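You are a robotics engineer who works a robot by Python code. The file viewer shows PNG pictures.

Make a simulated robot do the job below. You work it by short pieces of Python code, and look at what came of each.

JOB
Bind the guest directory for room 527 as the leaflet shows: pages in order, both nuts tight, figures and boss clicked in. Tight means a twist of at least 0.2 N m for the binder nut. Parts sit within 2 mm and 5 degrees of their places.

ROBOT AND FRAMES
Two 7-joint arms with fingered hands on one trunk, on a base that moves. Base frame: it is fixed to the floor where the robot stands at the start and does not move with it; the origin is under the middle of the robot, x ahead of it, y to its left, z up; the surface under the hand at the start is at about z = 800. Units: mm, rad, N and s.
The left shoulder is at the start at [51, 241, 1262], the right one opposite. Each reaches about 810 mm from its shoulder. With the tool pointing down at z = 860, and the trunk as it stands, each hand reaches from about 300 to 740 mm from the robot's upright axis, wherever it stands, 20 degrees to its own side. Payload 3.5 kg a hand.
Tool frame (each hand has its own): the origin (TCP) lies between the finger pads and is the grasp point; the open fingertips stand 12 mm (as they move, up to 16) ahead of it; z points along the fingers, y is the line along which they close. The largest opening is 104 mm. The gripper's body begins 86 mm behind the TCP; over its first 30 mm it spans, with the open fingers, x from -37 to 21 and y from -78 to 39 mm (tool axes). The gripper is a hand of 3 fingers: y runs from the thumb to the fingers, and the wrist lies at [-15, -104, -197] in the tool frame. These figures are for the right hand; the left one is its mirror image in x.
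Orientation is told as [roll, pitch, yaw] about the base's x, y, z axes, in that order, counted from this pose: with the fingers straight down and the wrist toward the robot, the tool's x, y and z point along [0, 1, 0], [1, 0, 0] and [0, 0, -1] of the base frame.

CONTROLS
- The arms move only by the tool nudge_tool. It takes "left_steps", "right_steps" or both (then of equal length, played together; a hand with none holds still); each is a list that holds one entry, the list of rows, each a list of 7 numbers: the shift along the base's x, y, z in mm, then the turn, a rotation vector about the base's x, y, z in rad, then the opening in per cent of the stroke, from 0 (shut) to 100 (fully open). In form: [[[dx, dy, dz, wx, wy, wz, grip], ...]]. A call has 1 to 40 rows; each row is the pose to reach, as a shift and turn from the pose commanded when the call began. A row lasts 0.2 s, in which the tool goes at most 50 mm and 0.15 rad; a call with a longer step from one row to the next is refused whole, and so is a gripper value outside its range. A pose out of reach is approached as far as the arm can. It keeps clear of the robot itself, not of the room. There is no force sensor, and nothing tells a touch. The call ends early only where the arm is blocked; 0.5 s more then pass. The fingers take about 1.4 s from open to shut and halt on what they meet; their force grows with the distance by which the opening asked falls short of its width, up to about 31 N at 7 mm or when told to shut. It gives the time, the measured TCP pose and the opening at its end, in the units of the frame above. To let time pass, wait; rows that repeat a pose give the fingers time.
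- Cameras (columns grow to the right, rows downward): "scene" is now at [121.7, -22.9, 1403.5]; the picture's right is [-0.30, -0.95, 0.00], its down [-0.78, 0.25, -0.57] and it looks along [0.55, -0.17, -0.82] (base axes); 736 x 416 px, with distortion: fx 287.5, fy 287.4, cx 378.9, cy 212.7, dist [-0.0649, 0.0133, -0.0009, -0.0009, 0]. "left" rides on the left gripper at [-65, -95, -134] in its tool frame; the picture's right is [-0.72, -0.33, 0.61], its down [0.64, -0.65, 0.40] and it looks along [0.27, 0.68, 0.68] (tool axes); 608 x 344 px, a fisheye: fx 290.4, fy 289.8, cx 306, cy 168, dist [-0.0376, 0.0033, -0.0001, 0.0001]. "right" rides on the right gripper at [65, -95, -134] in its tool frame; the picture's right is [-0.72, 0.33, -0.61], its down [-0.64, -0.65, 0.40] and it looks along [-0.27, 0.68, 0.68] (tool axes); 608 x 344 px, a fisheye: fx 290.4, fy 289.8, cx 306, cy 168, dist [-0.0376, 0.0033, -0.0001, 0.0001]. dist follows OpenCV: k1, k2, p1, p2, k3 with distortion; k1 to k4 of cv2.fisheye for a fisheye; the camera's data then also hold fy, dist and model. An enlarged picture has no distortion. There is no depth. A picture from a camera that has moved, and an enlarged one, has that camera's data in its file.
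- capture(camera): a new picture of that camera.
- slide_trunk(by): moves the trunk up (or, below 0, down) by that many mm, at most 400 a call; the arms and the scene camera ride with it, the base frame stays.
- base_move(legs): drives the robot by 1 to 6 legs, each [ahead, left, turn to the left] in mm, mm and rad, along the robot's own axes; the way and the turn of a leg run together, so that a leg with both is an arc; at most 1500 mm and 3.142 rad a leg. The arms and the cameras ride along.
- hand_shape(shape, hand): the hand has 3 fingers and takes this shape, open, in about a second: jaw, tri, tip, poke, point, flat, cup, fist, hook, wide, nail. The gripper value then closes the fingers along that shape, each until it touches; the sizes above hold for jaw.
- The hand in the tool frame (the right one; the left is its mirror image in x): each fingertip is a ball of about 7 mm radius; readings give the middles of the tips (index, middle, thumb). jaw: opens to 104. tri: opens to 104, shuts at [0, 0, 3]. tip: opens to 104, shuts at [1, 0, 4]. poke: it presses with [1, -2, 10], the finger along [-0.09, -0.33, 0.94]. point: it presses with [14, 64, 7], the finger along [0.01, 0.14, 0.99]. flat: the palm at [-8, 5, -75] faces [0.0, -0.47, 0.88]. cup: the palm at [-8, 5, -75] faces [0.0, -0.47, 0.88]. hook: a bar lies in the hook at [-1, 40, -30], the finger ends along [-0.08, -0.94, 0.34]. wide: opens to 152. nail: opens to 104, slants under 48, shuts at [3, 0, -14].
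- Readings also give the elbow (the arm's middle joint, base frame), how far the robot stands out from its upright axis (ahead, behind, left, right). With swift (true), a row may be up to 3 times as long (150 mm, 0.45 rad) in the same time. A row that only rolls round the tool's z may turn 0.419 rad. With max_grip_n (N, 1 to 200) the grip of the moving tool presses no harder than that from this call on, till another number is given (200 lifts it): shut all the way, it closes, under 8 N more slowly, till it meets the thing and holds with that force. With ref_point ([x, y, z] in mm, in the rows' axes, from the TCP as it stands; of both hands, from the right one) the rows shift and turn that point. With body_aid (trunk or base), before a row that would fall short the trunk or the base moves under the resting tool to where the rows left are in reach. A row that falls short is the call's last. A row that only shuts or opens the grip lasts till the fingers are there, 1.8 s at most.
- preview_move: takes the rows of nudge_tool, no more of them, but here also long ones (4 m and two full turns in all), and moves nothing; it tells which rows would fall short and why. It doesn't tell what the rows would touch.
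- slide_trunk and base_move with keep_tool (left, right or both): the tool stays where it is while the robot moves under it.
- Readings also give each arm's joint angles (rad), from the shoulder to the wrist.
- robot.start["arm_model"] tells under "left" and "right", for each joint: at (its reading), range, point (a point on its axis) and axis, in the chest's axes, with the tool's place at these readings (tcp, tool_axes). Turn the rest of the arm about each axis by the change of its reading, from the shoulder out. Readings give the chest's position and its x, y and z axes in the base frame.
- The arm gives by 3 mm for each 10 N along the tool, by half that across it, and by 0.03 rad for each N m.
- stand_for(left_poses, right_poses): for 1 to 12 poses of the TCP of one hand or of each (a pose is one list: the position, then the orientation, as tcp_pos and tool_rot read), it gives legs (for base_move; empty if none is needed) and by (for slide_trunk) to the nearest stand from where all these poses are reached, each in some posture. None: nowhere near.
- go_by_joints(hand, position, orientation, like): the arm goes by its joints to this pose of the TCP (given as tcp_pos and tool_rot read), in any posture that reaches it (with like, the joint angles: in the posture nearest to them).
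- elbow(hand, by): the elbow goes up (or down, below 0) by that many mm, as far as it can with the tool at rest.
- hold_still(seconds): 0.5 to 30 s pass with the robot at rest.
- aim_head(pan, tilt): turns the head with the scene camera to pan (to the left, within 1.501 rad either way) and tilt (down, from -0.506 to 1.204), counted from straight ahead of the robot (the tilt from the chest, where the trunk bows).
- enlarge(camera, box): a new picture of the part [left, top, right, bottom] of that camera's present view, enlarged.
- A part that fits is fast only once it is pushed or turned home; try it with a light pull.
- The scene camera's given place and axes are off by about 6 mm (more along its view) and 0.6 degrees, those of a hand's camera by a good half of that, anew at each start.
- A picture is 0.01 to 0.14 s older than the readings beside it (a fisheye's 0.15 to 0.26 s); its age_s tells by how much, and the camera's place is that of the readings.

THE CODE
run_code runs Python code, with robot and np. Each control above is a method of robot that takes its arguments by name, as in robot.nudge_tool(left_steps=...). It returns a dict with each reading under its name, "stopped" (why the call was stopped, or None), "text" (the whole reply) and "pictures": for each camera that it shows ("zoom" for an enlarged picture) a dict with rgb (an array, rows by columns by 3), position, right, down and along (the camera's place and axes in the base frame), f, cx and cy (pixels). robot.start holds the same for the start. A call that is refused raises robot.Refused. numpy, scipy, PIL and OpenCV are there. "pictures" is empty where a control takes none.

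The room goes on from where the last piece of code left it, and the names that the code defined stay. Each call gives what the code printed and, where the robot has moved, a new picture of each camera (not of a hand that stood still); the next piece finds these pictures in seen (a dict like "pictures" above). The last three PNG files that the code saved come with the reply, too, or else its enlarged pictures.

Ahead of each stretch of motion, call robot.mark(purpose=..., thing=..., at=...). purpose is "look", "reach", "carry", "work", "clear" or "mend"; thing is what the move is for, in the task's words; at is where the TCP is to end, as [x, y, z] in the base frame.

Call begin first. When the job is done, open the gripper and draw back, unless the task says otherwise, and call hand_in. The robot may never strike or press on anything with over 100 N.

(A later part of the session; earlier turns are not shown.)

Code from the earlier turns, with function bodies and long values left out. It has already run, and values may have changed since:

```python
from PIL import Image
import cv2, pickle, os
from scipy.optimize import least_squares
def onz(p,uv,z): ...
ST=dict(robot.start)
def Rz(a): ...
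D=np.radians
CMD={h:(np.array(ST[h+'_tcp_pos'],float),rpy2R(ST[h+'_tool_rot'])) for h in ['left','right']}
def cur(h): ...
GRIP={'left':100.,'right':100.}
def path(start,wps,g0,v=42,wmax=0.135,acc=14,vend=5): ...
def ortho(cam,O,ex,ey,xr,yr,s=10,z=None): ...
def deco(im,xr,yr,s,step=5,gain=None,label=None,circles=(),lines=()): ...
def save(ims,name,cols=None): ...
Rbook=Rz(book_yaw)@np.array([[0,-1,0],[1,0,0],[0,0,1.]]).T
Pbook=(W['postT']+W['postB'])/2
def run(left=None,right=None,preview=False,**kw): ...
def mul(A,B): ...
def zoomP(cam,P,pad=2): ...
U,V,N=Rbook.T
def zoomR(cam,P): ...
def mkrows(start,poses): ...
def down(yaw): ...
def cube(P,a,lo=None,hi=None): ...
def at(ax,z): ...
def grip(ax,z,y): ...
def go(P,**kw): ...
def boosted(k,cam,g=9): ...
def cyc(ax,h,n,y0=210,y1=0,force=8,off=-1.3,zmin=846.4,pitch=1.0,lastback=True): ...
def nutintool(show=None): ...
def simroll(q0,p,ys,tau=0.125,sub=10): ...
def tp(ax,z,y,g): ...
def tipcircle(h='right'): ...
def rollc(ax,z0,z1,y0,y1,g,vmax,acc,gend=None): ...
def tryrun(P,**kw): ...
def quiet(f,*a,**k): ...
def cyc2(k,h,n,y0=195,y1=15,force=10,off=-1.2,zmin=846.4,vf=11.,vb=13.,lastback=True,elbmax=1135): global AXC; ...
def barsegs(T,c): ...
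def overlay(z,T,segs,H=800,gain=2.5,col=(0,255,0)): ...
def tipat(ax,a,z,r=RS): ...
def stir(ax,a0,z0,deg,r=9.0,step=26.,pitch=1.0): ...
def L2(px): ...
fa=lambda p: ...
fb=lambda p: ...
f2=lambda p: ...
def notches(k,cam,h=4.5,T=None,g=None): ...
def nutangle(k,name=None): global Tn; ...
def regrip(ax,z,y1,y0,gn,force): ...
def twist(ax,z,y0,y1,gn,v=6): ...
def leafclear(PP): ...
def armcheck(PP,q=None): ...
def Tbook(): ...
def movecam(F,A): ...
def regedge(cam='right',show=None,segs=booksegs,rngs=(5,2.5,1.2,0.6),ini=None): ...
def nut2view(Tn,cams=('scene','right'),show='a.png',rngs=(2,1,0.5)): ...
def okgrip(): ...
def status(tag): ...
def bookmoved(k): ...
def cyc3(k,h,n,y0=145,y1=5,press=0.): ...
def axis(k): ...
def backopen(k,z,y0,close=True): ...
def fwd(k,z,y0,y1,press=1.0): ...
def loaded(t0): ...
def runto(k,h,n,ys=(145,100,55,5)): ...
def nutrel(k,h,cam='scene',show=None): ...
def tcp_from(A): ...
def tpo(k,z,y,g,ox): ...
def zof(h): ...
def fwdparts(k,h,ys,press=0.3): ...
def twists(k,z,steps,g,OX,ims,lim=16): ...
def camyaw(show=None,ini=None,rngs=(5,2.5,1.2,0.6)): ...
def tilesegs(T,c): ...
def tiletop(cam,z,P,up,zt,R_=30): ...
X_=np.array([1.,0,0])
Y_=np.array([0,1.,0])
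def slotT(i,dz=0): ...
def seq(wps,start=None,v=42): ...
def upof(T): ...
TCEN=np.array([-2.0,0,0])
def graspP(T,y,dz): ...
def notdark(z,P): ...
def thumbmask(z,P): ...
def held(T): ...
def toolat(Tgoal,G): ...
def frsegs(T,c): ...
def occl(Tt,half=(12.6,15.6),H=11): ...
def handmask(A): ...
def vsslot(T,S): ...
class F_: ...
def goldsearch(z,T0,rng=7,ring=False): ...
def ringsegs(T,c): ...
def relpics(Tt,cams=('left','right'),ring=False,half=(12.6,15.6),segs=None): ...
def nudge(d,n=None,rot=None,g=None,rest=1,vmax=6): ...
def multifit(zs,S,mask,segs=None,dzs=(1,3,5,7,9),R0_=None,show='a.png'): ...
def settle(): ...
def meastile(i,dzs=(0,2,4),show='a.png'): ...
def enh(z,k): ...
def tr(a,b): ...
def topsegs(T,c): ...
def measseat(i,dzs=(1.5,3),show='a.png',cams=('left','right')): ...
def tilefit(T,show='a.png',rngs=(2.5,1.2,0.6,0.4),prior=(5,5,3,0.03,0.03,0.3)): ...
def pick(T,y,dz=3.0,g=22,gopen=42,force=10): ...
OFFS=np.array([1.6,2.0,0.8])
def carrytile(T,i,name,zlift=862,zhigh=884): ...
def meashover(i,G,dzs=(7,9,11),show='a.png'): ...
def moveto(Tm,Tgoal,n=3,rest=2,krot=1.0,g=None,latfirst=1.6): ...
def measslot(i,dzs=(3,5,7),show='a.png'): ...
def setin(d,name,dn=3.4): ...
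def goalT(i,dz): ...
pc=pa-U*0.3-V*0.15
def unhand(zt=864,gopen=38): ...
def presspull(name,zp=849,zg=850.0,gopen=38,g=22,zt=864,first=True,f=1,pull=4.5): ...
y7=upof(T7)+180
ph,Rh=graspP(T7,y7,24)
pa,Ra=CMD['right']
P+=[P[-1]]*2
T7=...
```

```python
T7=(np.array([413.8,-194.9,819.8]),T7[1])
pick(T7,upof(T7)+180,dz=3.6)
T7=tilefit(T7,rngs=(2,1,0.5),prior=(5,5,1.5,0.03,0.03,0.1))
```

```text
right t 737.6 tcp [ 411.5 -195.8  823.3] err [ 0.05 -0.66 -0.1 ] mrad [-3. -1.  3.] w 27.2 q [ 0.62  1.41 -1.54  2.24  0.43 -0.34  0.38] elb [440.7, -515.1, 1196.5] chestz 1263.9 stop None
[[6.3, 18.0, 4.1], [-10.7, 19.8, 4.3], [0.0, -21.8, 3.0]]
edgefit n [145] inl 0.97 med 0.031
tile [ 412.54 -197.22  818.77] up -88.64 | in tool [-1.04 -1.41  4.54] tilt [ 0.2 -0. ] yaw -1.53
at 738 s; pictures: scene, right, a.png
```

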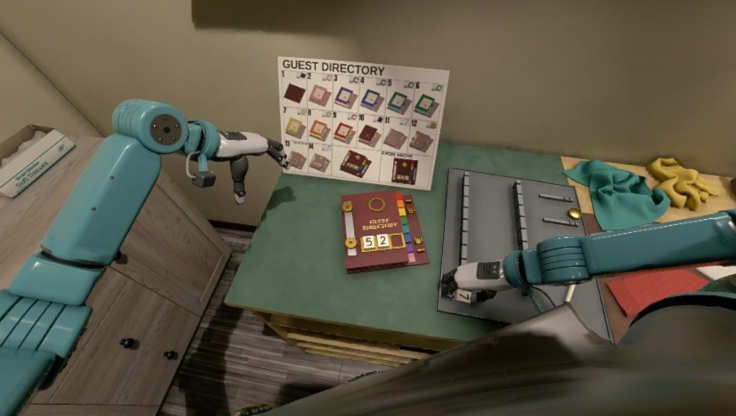

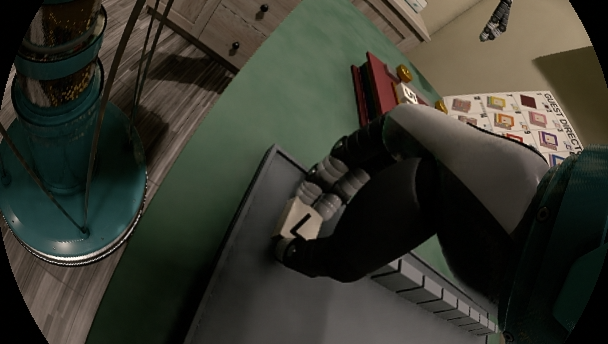

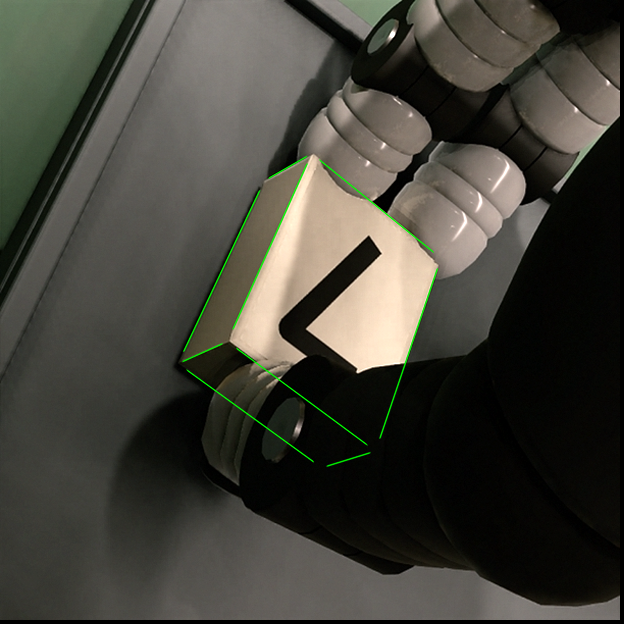

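```python
T7=(cur('right')[0]+cur('right')[1]@[-0.9,-1.7,4.0],T7[1])
G7=carrytile(T7,2,'figure 7',zlift=866,zhigh=880)
d,w,Tm=meashover(2,G7)
```

```text
left clear 158 leaflet 131 ik err 0.0 max joint speed 1.7 min|q6| 0.34 q end [ 1.25  0.43 -1.6   1.18  1.83 -1.62 -2.2 ] elbow [ 513. -230. 1149.]
21 rows; every row is in reach
right t 741.9 tcp [494.4 -31.3 855.5] err [ 1.86 -0.84 -1.28] mrad [ 4. -1.  2.] w 27.2 q [ 1.27  0.43 -1.63  1.19  1.85 -1.6  -2.21] elb [514.8, -230.8, 1151.3] chestz 1263.0 stop None
left 0 edgefit n [240] inl 0.72 med 0.098 cover seen at [0.73 0.22 0.01] [-0.   -0.    0.07]
right 0.39 edgefit n [75] inl 0.91 med 0.019 cover seen at [1.34 0.19 0.53] [0.   0.01 0.03]
0 129 edgefit n [101, 123] inl 0.79 med 0.1 [-0.14 -0.48  0.54]
2 130 edgefit n [100, 123] inl 0.76 med 0.09 [-0.13 -0.51  0.56]
4 192 edgefit n [141, 163] inl 0.88 med 0.09 [ 1.36 -1.65  3.5 ]
bottom vs slot floor (u,v,z) [1.49 0.85 9.31] rot(u,v,z) [ 0.92 -0.71  0.78]
at 742 s; pictures: scene, right, a.png
```

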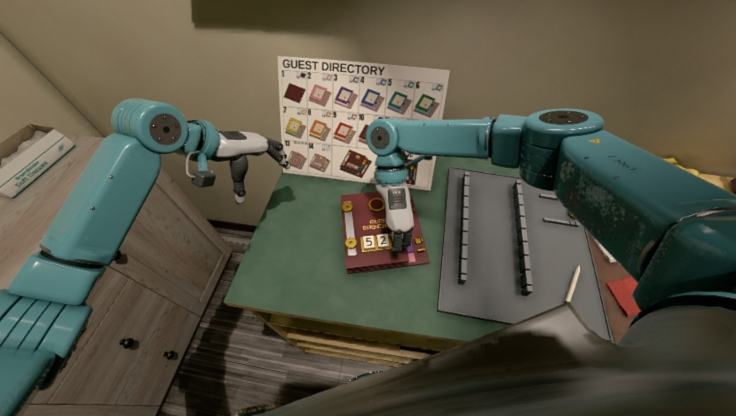

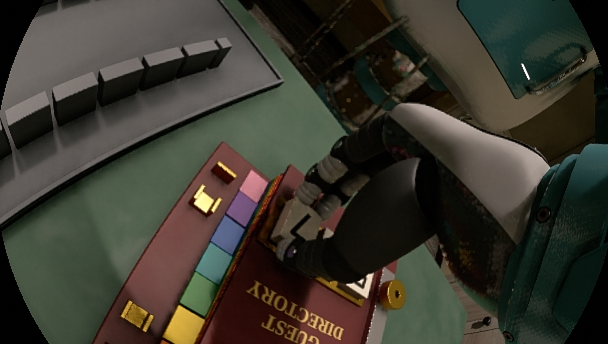

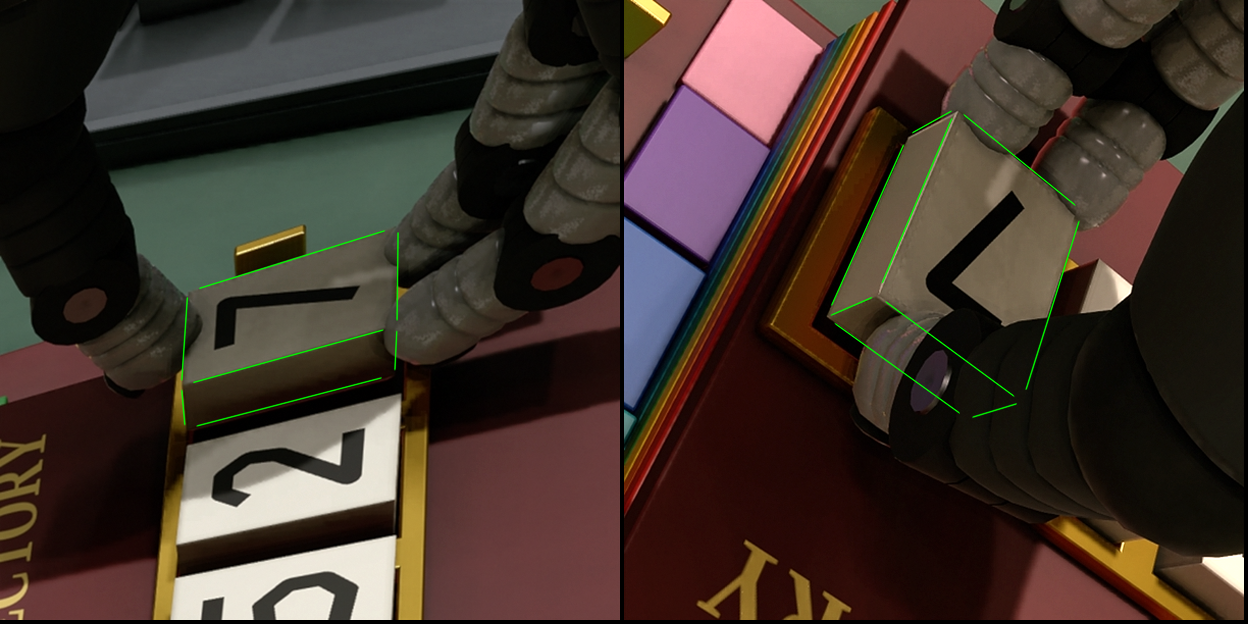

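```python
Tt=mul(cur('right'),G7); zs,ims,A=relpics(Tt)
def bsegs(T,c): return frsegs(T,c)
zb=movecam(zoomR('right',[Pbook+OFFS+Rbook@[a,b,-12] for a in(85,128) for b in(-75,-27)]),A)
save([overlay(zb,(Pbook,Rbook),frsegs,850,2.2),cv2.resize(ims[0],None,fx=1.75,fy=1.75)],'b.png')
```

```text
left 0 edgefit n [237] inl 0.72 med 0.095 cover seen at [0.74 0.21 0.  ] [-0.   -0.    0.07]
right 0.39 edgefit n [75] inl 0.95 med 0.018 cover seen at [1.3  0.2  0.45] [0.01 0.   0.02]
at 742 s; pictures: b.png
```

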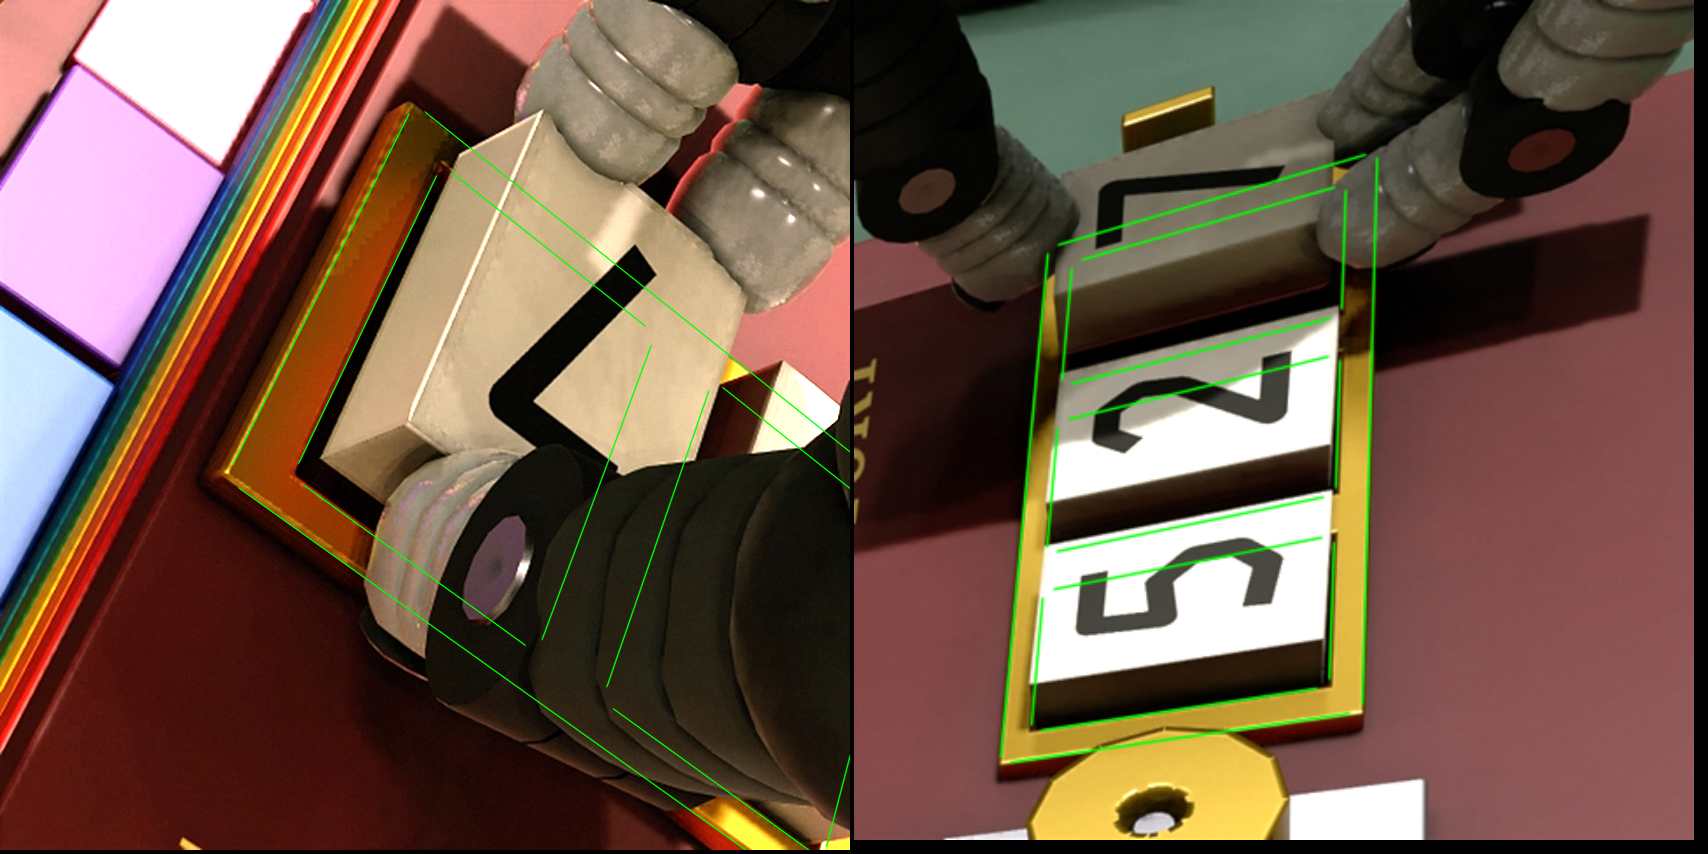

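```python
moveto(Tm,goalT(2,5.3),n=4,krot=0.8,latfirst=2.5)
d,w,Tm=measslot(2,dzs=(4,5.5,7))
```

```text
right t 743.2 tcp [491.  -28.8 851.3] err [-0.24  0.47 -1.51] mrad [ 0. -2. -1.] w 27.1 q [ 1.26  0.42 -1.62  1.16  1.86 -1.6  -2.22] elb [511.7, -228.5, 1149.7] chestz 1263.0 stop None
left 0 edgefit n [237] inl 0.72 med 0.096 cover seen at [0.84 0.36 0.01] [-0.   -0.    0.08]
right 0.36 edgefit n [53] inl 0.87 med 0.002 cover seen at [0.69 1.41 0.77] [-0.02  0.01  0.03]
4 223 edgefit n [121, 166] inl 0.89 med 0.056 [-0.72  0.66  5.79]
5.5 223 edgefit n [122, 166] inl 0.89 med 0.05 [-0.72  0.65  5.79]
7 223 edgefit n [121, 166] inl 0.89 med 0.049 [-0.72  0.64  5.79]
bottom vs slot floor (u,v,z) [-0.74  0.52  5.79] rot(u,v,z) [-0.66  0.09  0.11]
at 743 s; pictures: scene, right, a.png
```

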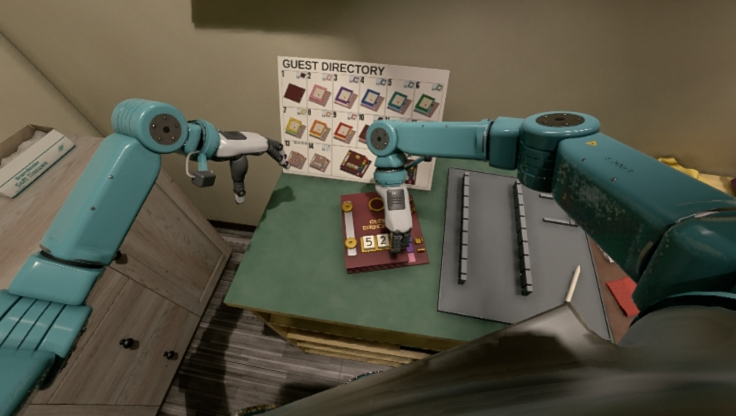

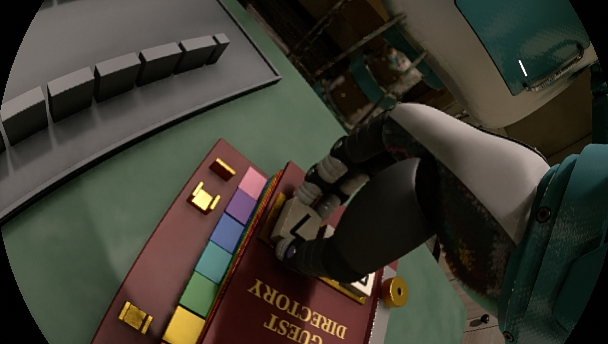

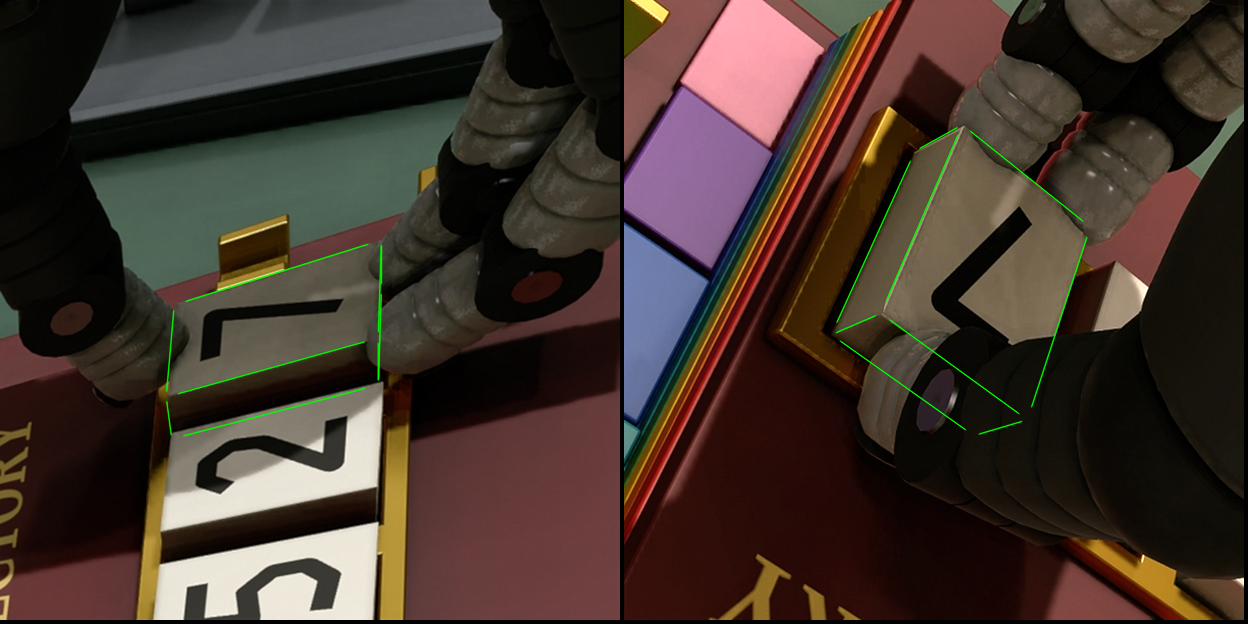

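```python
pa,Ra=CMD['right']; pc=pa+U*0.5-V*0.55
go([(pc-[0,0,dz],Ra,22) for dz in (0.3,1.2,2.2,3.4,4.6,6,6,6)])
d,w,Tm=measseat(2,dzs=(2,3.5,5),show='b.png');
```

```text
right t 744.9 tcp [492.6 -30.8 848.5] err [ 1.66 -0.85  1.69] mrad [ 0. -2. -1.] w 27.8 q [ 1.25  0.42 -1.62  1.15  1.85 -1.6  -2.23] elb [513.3, -229.1, 1146.9] chestz 1263.1 stop None
2 137 edgefit n [101, 84] inl 0.89 med 0.05 [0.09 0.27 2.89]
3.5 136 edgefit n [101, 84] inl 0.97 med 0.056 [0.08 0.27 2.88]
5 136 edgefit n [101, 84] inl 0.96 med 0.056 [0.08 0.28 2.88]
bottom vs slot floor (u,v,z) [0.16 0.27 2.88] rot(u,v,z) [-0.05 -0.37 -0.18]
at 745 s; pictures: scene, right, b.png
```

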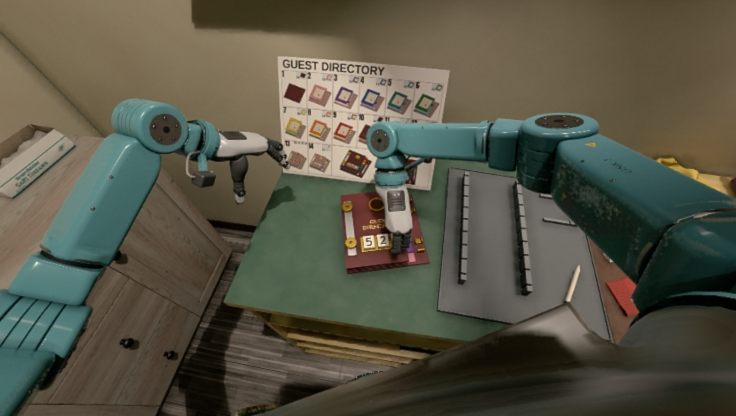

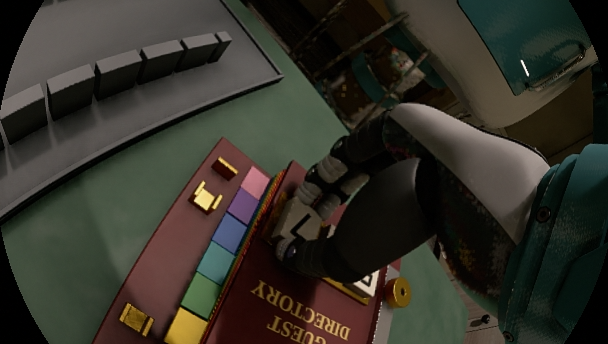

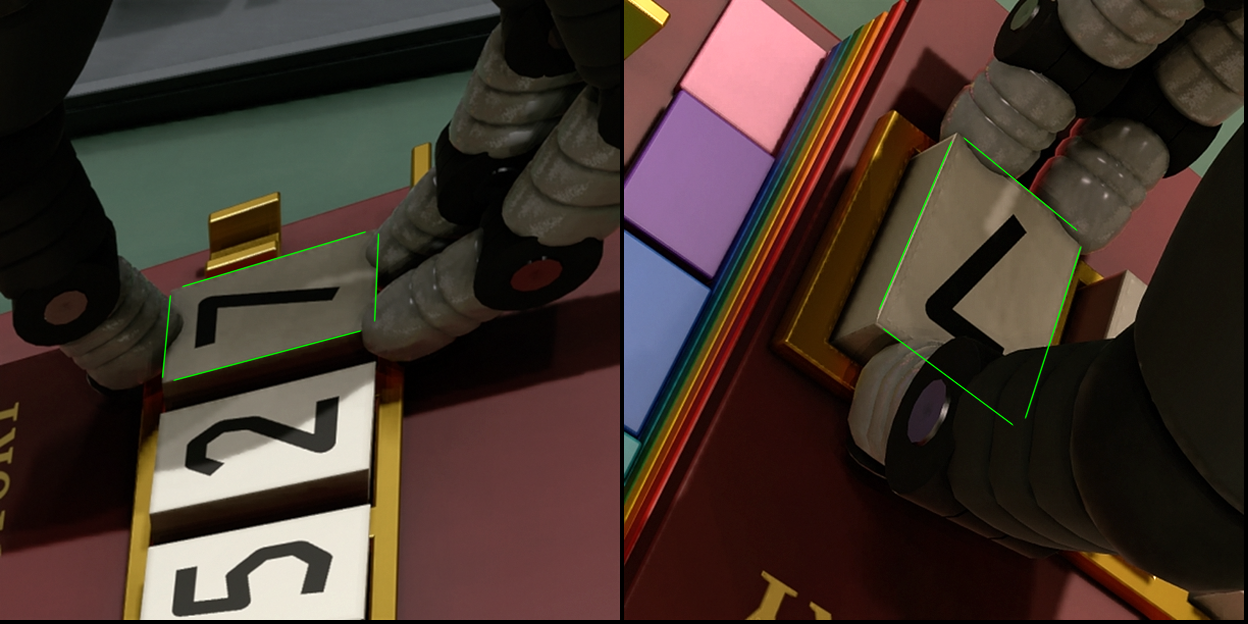

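```python
presspull('figure 7',zp=849.5); print(ST['right_fingertips'])
measseat(2,dzs=(2,3.5,5,7),show='b.png');
```

```text
right t 750.1 tcp [491.9 -29.6 860.2] err [ 0.96  0.35 10.7 ] mrad [ 0. -7.  0.] w 0.7 q [ 1.26  0.43 -1.61  1.18  1.85 -1.62 -2.2 ] elb [511.6, -229.1, 1150.4] chestz 1263.8 stop None
right t 752.9 tcp [491.6 -30.  850.3] err [ 0.66 -0.05  0.3 ] mrad [-0. -4.  0.] w 32.9 q [ 1.25  0.42 -1.63  1.15  1.86 -1.6  -2.23] elb [511.0, -229.2, 1148.3] chestz 1265.6 stop None
right t 754.6 tcp [491.9 -30.1 850.3] err [ 0.96 -0.15  0.3 ] mrad [-0. -4.  0.] w 27.9 q [ 1.25  0.42 -1.63  1.15  1.86 -1.6  -2.23] elb [511.0, -229.2, 1148.3] chestz 1265.6 stop None
right t 756.3 tcp [492.1 -30.3 853. ] err [ 1.16 -0.35 -1.5 ] mrad [ 1. -3. -2.] w 27.2 q [ 1.25  0.43 -1.62  1.16  1.86 -1.6  -2.22] elb [513.6, -229.0, 1151.5] chestz 1265.6 stop None
[[5.8, 21.0, 4.1], [-11.2, 20.9, 4.0], [-0.2, -21.9, 2.8]]
2 150 edgefit n [109, 88] inl 0.86 med 0.033 [ 0.27 -0.17  2.73]
3.5 148 edgefit n [109, 88] inl 0.86 med 0.038 [ 0.27 -0.17  2.73]
5 149 edgefit n [109, 88] inl 0.86 med 0.03 [ 0.27 -0.17  2.73]
7 155 edgefit n [109, 91] inl 0.86 med 0.033 [ 0.26 -0.18  2.75]
bottom vs slot floor (u,v,z) [ 0.36 -0.1   2.74] rot(u,v,z) [ 0.41 -0.51 -0.27]
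at 756 s; pictures: scene, right, b.png
```

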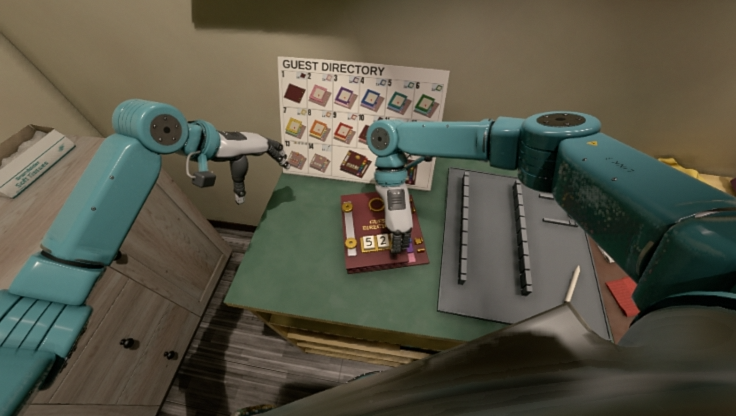

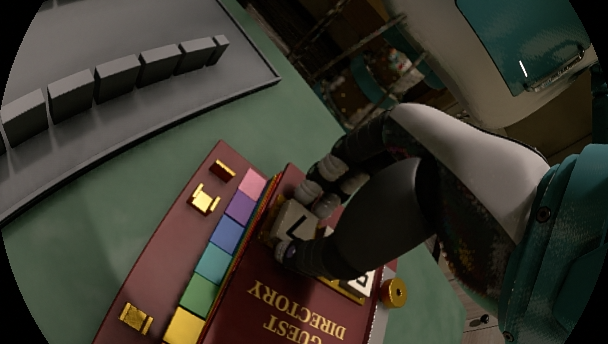

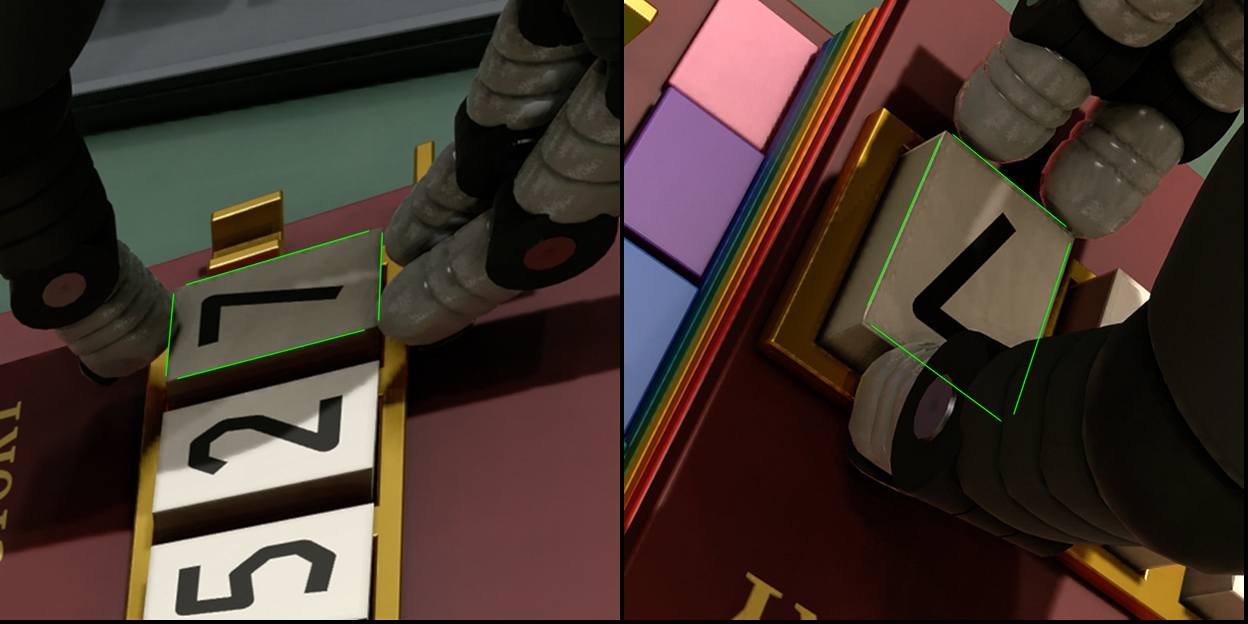

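```python
a=nutrel('T',3,'left'); b=nutrel('B',3,'left'); c=nutrel('B',3); d_=nutrel('T',3)
z=zoomP('scene',cube([712,-450,808],55,-5,15))
Image.fromarray(enh(z,1700/z['rgb'].shape[1])).save('a.png'); kz=1700/z['rgb'].shape[1]; zB=z
save([deco(ortho('scene',np.array([0,0,805.2]),-Y_,X_,(400,510),(650,780),8,z),(400,510),(650,780),8,10)],'b.png'); print(z['position'])
```

```text
left corner rel. book 0.6 quality 0.74 centre -0.48 0.32
left corner rel. book 26.9 quality 0.79 centre 0.18 0.22
scene corner rel. book 26.9 quality 0.61 centre 0.18 -0.28
scene corner rel. book 0.6 quality 0.55 centre -0.08 -0.38
[ 169.74  -81.33 1407.86]
at 756 s; pictures: a.png, b.png
```

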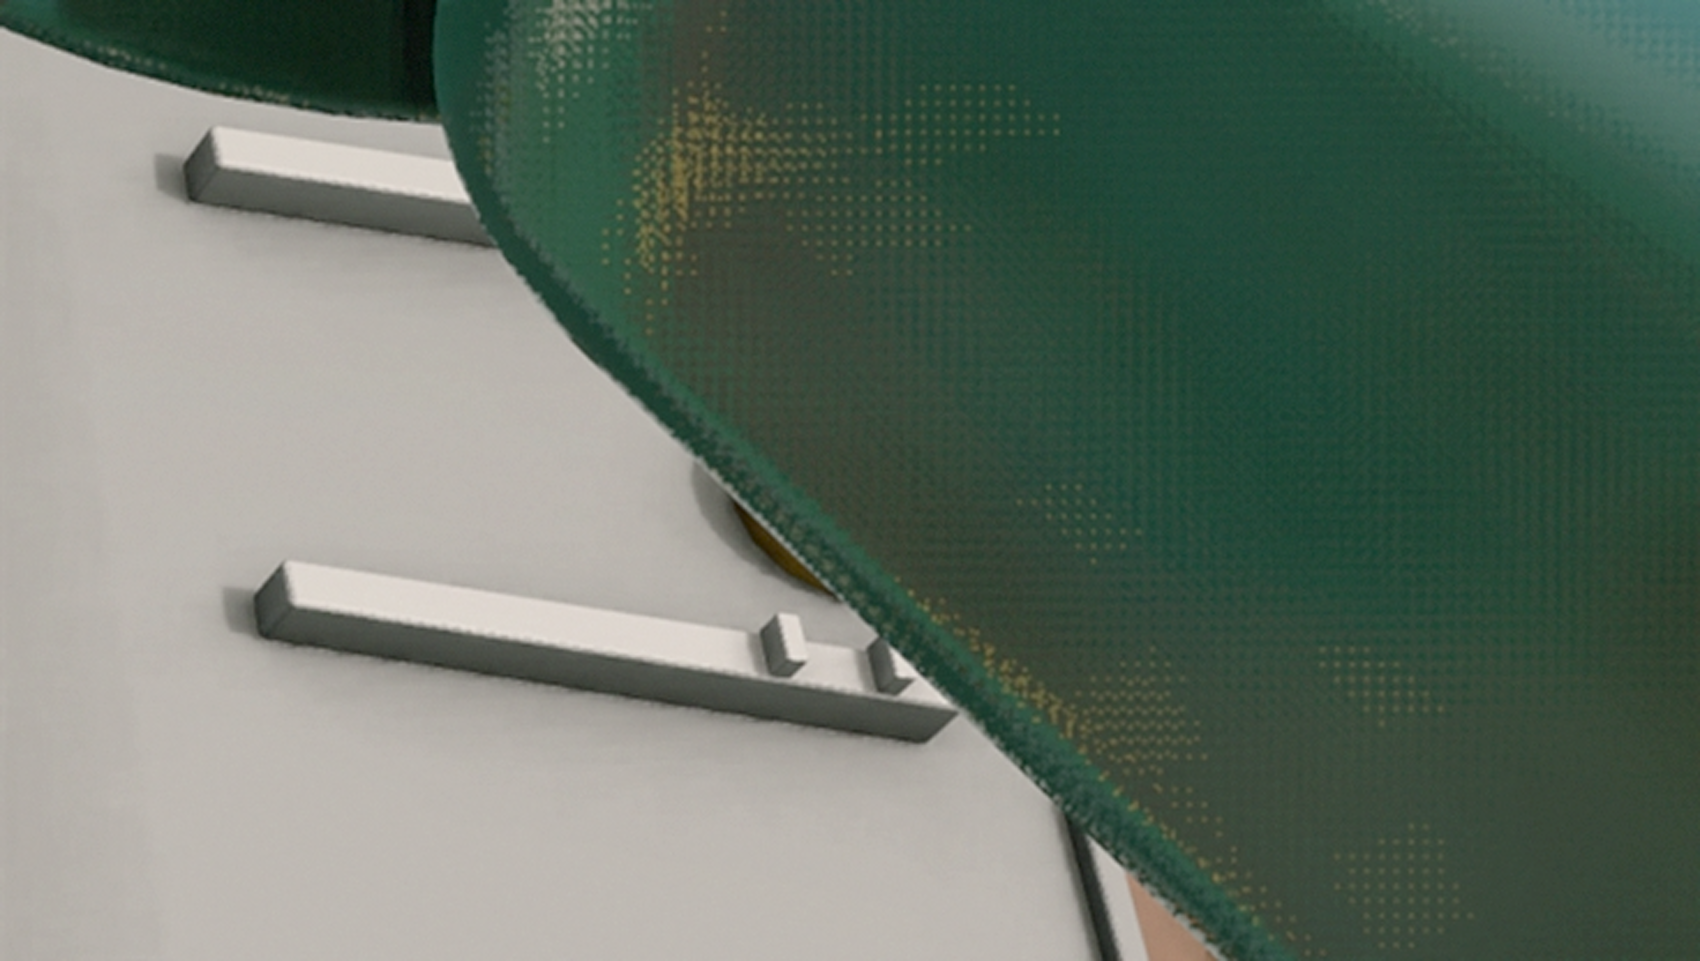

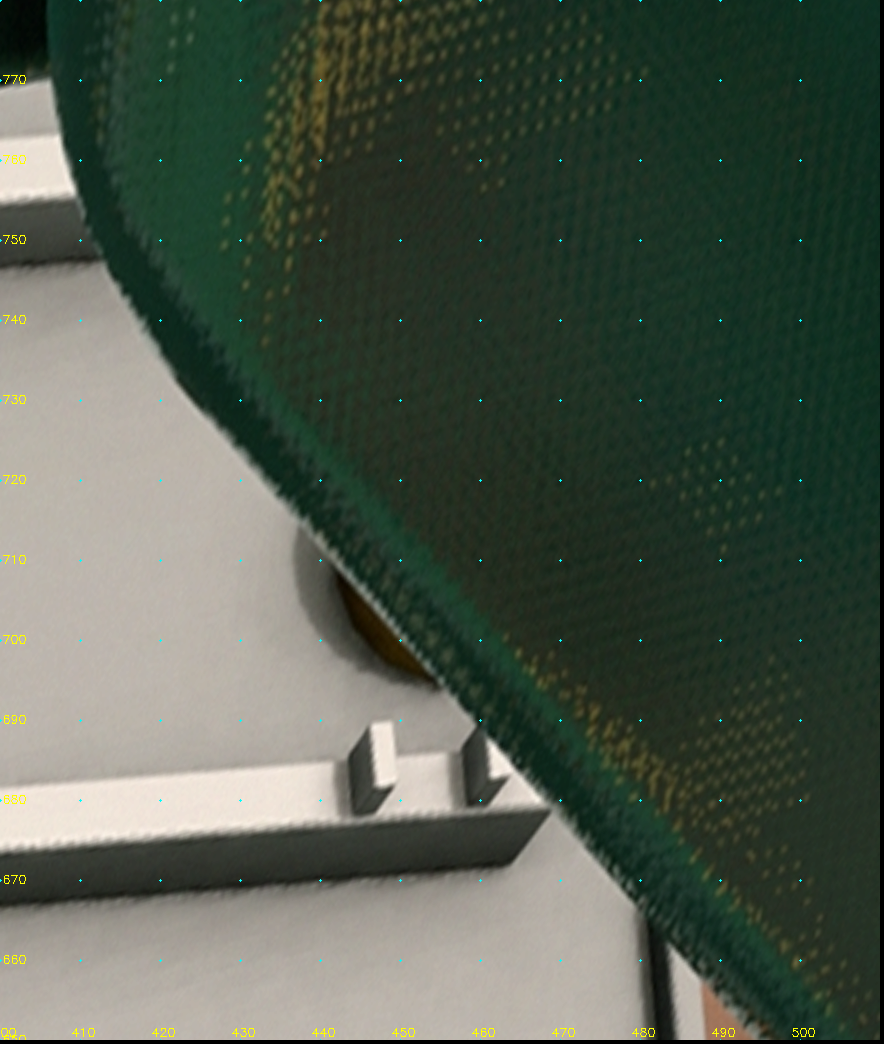

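```python
BC=np.array([714.5,-459.5,818.]); yb=57
Rh=down(yb); ph=at(BC,845)-Rh@TCEN
pa,Ra=CMD['right']
P=[(pa,Ra,34)]+path((pa,Ra),[dict(p=at(pa,882),R=Ra,g=42,r=16),dict(p=np.array([600,-300,885.]),R=down(110),g=46,r=60),dict(p=at(ph,872),R=Rh,g=46,r=20),dict(p=ph,R=Rh,g=46,v=16)],36,v=44); P+=[P[-1]]*2
armcheck(P)
ok=run(right=mkrows(CMD['right'],P),preview=True)
ok2=run(right=mkrows(CMD['right'],P[::2]+[(at(ph,820),Rh,40)]),preview=True)
```

```text
left clear 159 leaflet 129 ik err 7.1 max joint speed 0.5 min|q6| 0.75 q end [ 0.7   1.42 -1.39  0.91  2.86 -0.76 -1.67] elbow [ 445. -512. 1206.]
26 rows; every row is in reach
14 rows; every row is in reach
at 756 s; pictures: scene
```

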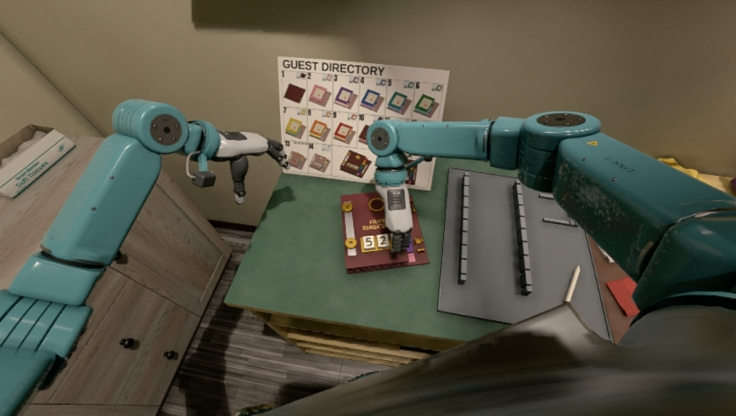

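```python
robot.mark(purpose='reach',thing='boss',at=[float(x) for x in at(ph,822)])
go(P,max_grip_n=10)
z=zoomR('right',cube(BC,50,-13,3)); zb=z; kb=950/z['rgb'].shape[0]; Image.fromarray(enh(z,kb)).save('a.png')
zsb=zoomP('scene',cube([712,-455,808],40,-5,15)); ksb=1500/zsb['rgb'].shape[1]; Image.fromarray(enh(zsb,ksb)).save('b.png')
```

```text
right t 762.0 tcp [ 714.1 -458.4  844.7] err [ 1.28  0.01 -0.3 ] mrad [1. 0. 2.] w 46.5 q [ 0.73  1.41 -1.43  0.9   2.88 -0.77 -1.68] elb [448.5, -512.5, 1204.5] chestz 1265.3 stop None
at 762 s; pictures: scene, right, a.png, b.png
```

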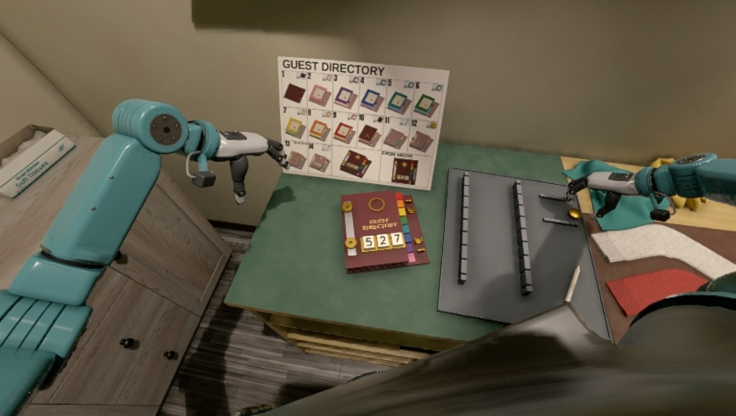

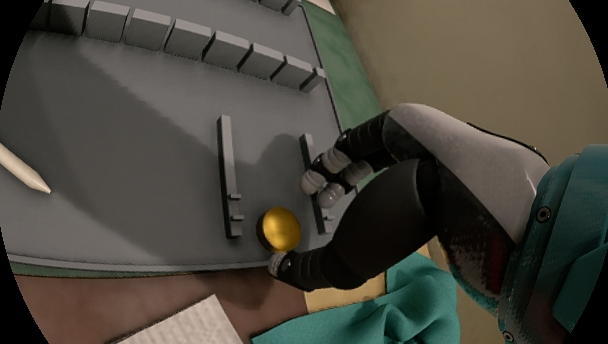

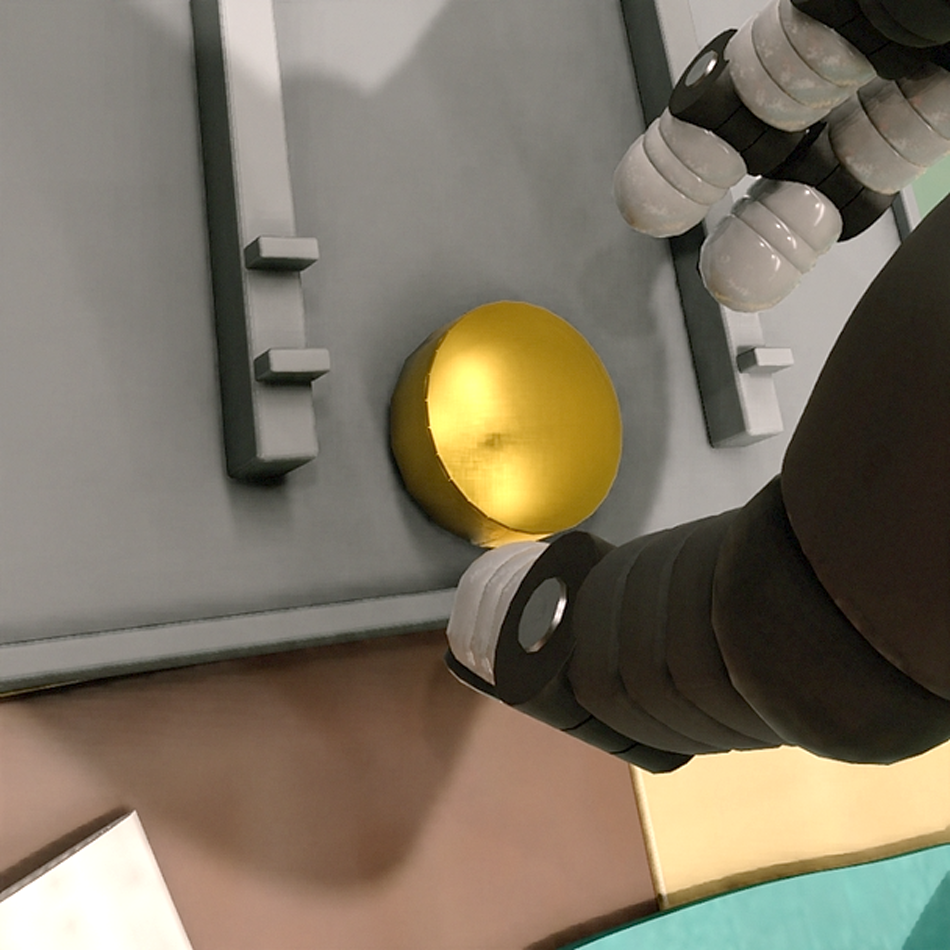

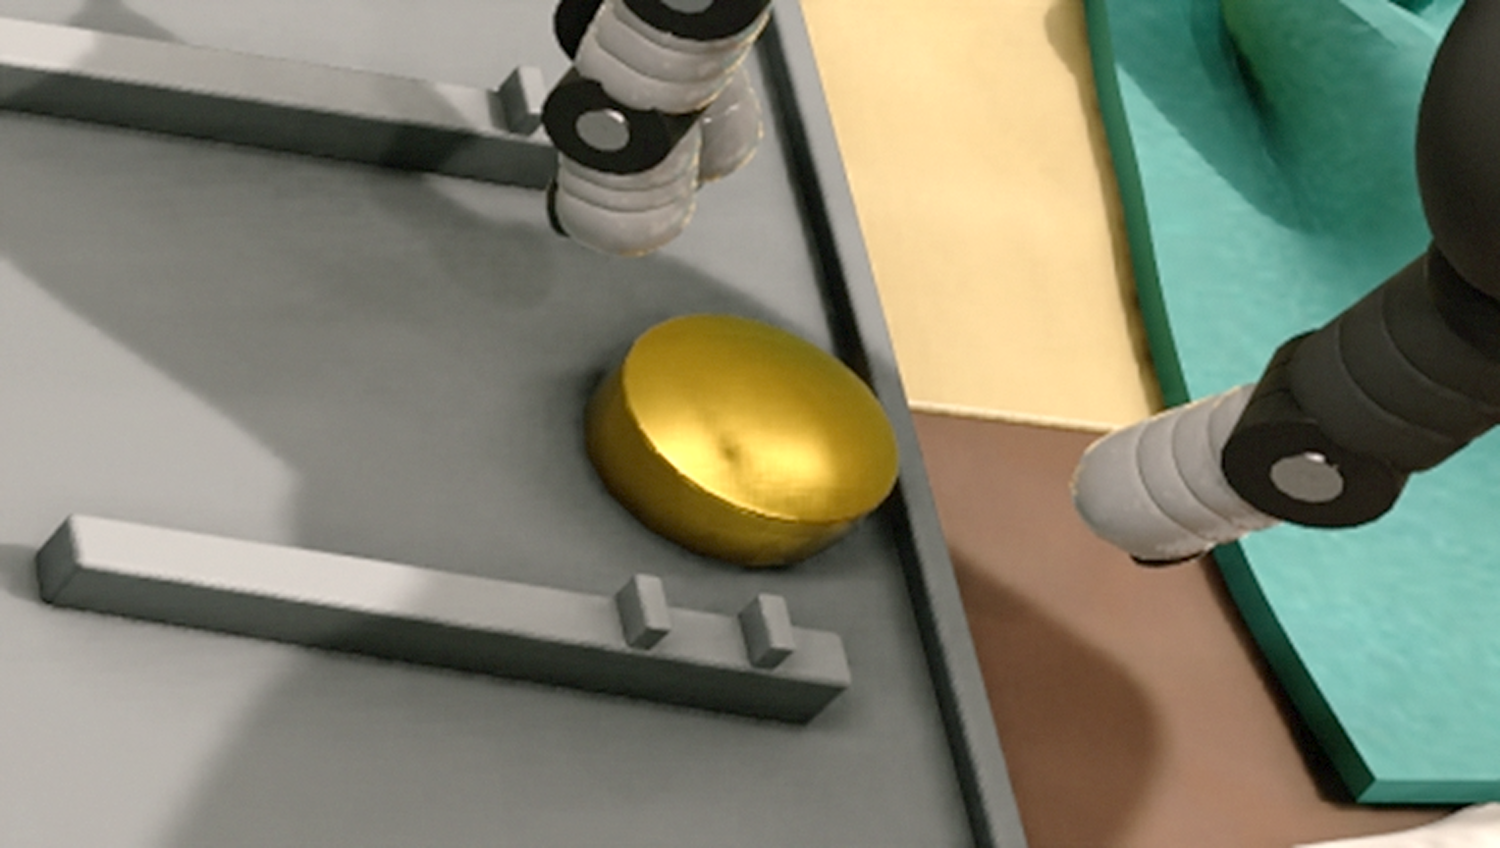

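```python
pr=lambda a:(np.array(a,float).reshape(-1,2)+.5)/kb-.5; ps=lambda a:(np.array(a,float).reshape(-1,2)+.5)/ksb-.5
topR=pr([(450,328),(432,370),(428,405),(437,450),(460,495),(495,525),(540,535),(585,515),(615,465),(622,430),(612,380),(580,330),(545,308),(505,301)]); botR=pr([(405,362),(391,410),(392,450),(408,495),(440,527),(478,545)])
topS=ps([(623,375),(640,420),(690,475),(750,510),(810,521),(865,512),(897,470),(650,330),(700,314)]); botS=ps([(585,425),(600,470),(640,515),(700,555),(760,567),(810,555)])
def res(x,zt):
    c=x[:2]; r=x[2]; H=x[3]; o=x[4:6]
    return np.r_[np.linalg.norm(onz(zb,topR,zt)[:,:2]-c,axis=1)-r,np.linalg.norm(onz(zb,botR,zt-H)[:,:2]-c,axis=1)-r,np.linalg.norm(onz(zsb,topS,zt)[:,:2]+o-c,axis=1)-r,np.linalg.norm(onz(zsb,botS,zt-H)[:,:2]+o-c,axis=1)-r]
for zt in (815,817,819,821):
    s=least_squares(res,[714,-459,16,10,0,0],args=(zt,)); print(zt,s.x.round(2),round(np.sqrt(np.mean(s.fun**2)),3),'rail foot diff',(onz(zb,pr((230,475)),806.5)-onz(zsb,ps((803,723)),806.5))[0].round(1))
for zz in (805,806.5,808): print(zz,'rail foot R',onz(zb,pr((230,475)),zz)[0].round(1),'S',onz(zsb,ps((803,723)),zz)[0].round(1))
for zz in (809,810.5,812): print(zz,'rim inner R',onz(zb,pr([(0,645),(455,589)]),zz).round(1).tolist(),'outer',onz(zb,pr([(445,622)]),zz).round(1).tolist(),'S',onz(zsb,ps([(925,560),(885,400)]),zz).round(1).tolist())
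print('wall foot S',onz(zsb,ps([(900,560),(975,848)]),806.5).round(1).tolist())
print('far peg',onz(zb,pr([(745,349),(790,349),(793,362)]),819.5).round(1).tolist(),'far rail',onz(zb,pr([(712,445),(625,0)]),806.5).round(1).tolist())
```

```text
815 [ 716.62 -455.79   15.9     9.79    5.78    2.22] 0.309 rail foot diff [ 6.6 -0.7  0. ]
817 [ 715.24 -456.39   15.74    9.73    6.32    0.27] 0.285 rail foot diff [ 6.6 -0.7  0. ]
819 [ 713.85 -457.     15.58    9.67    6.87   -1.68] 0.271 rail foot diff [ 6.6 -0.7  0. ]
821 [ 712.47 -457.6    15.42    9.61    7.41   -3.63] 0.271 rail foot diff [ 6.6 -0.7  0. ]
805 rail foot R [ 678.3 -463.1  805. ] S [ 672.3 -463.7  805. ]
806.5 rail foot R [ 677.7 -463.5  806.5] S [ 671.  -462.7  806.5]
808 rail foot R [ 677.  -463.8  808. ] S [ 669.8 -461.8  808. ]
809 rim inner R [[651.5, -482.6, 809.0], [707.1, -477.7, 809.0]] outer [[705.4, -481.7, 809.0]] S [[698.4, -478.3, 809.0], [722.9, -476.6, 809.0]]
810.5 rim inner R [[651.1, -482.8, 810.5], [706.2, -477.9, 810.5]] outer [[704.4, -481.9, 810.5]] S [[697.1, -477.3, 810.5], [721.5, -475.6, 810.5]]
812 rim inner R [[650.6, -483.0, 812.0], [705.3, -478.2, 812.0]] outer [[703.5, -482.1, 812.0]] S [[695.8, -476.3, 812.0], [720.1, -474.6, 812.0]]
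wall foot S [[699.8, -477.0, 806.5], [657.9, -480.4, 806.5]]
far peg [[754.8, -444.7, 819.5], [764.6, -443.8, 819.5], [764.7, -445.9, 819.5]] far rail [[757.1, -456.1, 806.5], [750.9, -376.9, 806.5]]
at 762 s; pictures: none, as the robot has not moved
```

```python
BC=np.array([714.5,-456.7,818.]); BR,BH=15.66,9.7; Rg=down(41); pg=at(BC,821.7)-Rg@TCEN-np.array([0.9,0,0])
P=seq([dict(p=at(pg,836),R=Rg,g=36,r=4),dict(p=pg,R=Rg,g=36,v=6)],v=20); P+=[P[-1]]*2
if run(right=mkrows(CMD['right'],P),preview=True):
    go(P,max_grip_n=8); print(ST['right_fingertips'])
def bosssegs(T,c):
    cl=T[1].T@(np.array(c)-T[0]); A_=np.linspace(0,2*np.pi,49); C=[np.array([BR*np.cos(a),BR*np.sin(a),0]) for a in A_]; out=[]
    for i in range(48):
        m=(C[i]+C[i+1])/2; s=m[:2]@(cl-m)[:2]/BR/np.linalg.norm((cl-m)[:2])
        out.append((C[i],C[i+1]))
        if s>0.15: out.append((C[i]-[0,0,BH],C[i+1]-[0,0,BH]))
    return out
def bossfit(T,show='a.png',rngs=(2,1,0.5),prior=(4,4,1.0,0.02,0.02,0.001)):
    z=zoomR('right',cube(T[0],26,-12,3)); T=edgefit2(T,bosssegs,[z],rngs=rngs,prior=prior,mask=thumbmask,show=show,thr=0.15)
    p,R=cur('right'); n=R.T@T[1][:,2]; print('boss',T[0].round(2),'| in tool',(R.T@(T[0]-p)).round(2),'tilt',np.degrees(n[:2]).round(2)); return T
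TB=bossfit((BC,np.eye(3)))
```

```text
7 rows; every row is in reach
right t 763.9 tcp [ 712.8 -455.7  823.4] err [ 0.51 -0.51  1.7 ] mrad [-2.  4. -2.] w 37.9 q [ 0.43  1.44 -1.16  1.07  2.87 -0.45 -1.46] elb [433.1, -523.0, 1205.7] chestz 1265.3 stop None
[[5.8, 26.5, 3.7], [-10.7, 26.2, 3.3], [0.1, -25.7, 3.2]]
edgefit n [108] inl 0.95 med 0.046
boss [ 714.07 -455.45  817.71] | in tool [-0.65  1.14  5.69] tilt [-0.45 -0.26]
at 764 s; pictures: scene, right, a.png
```

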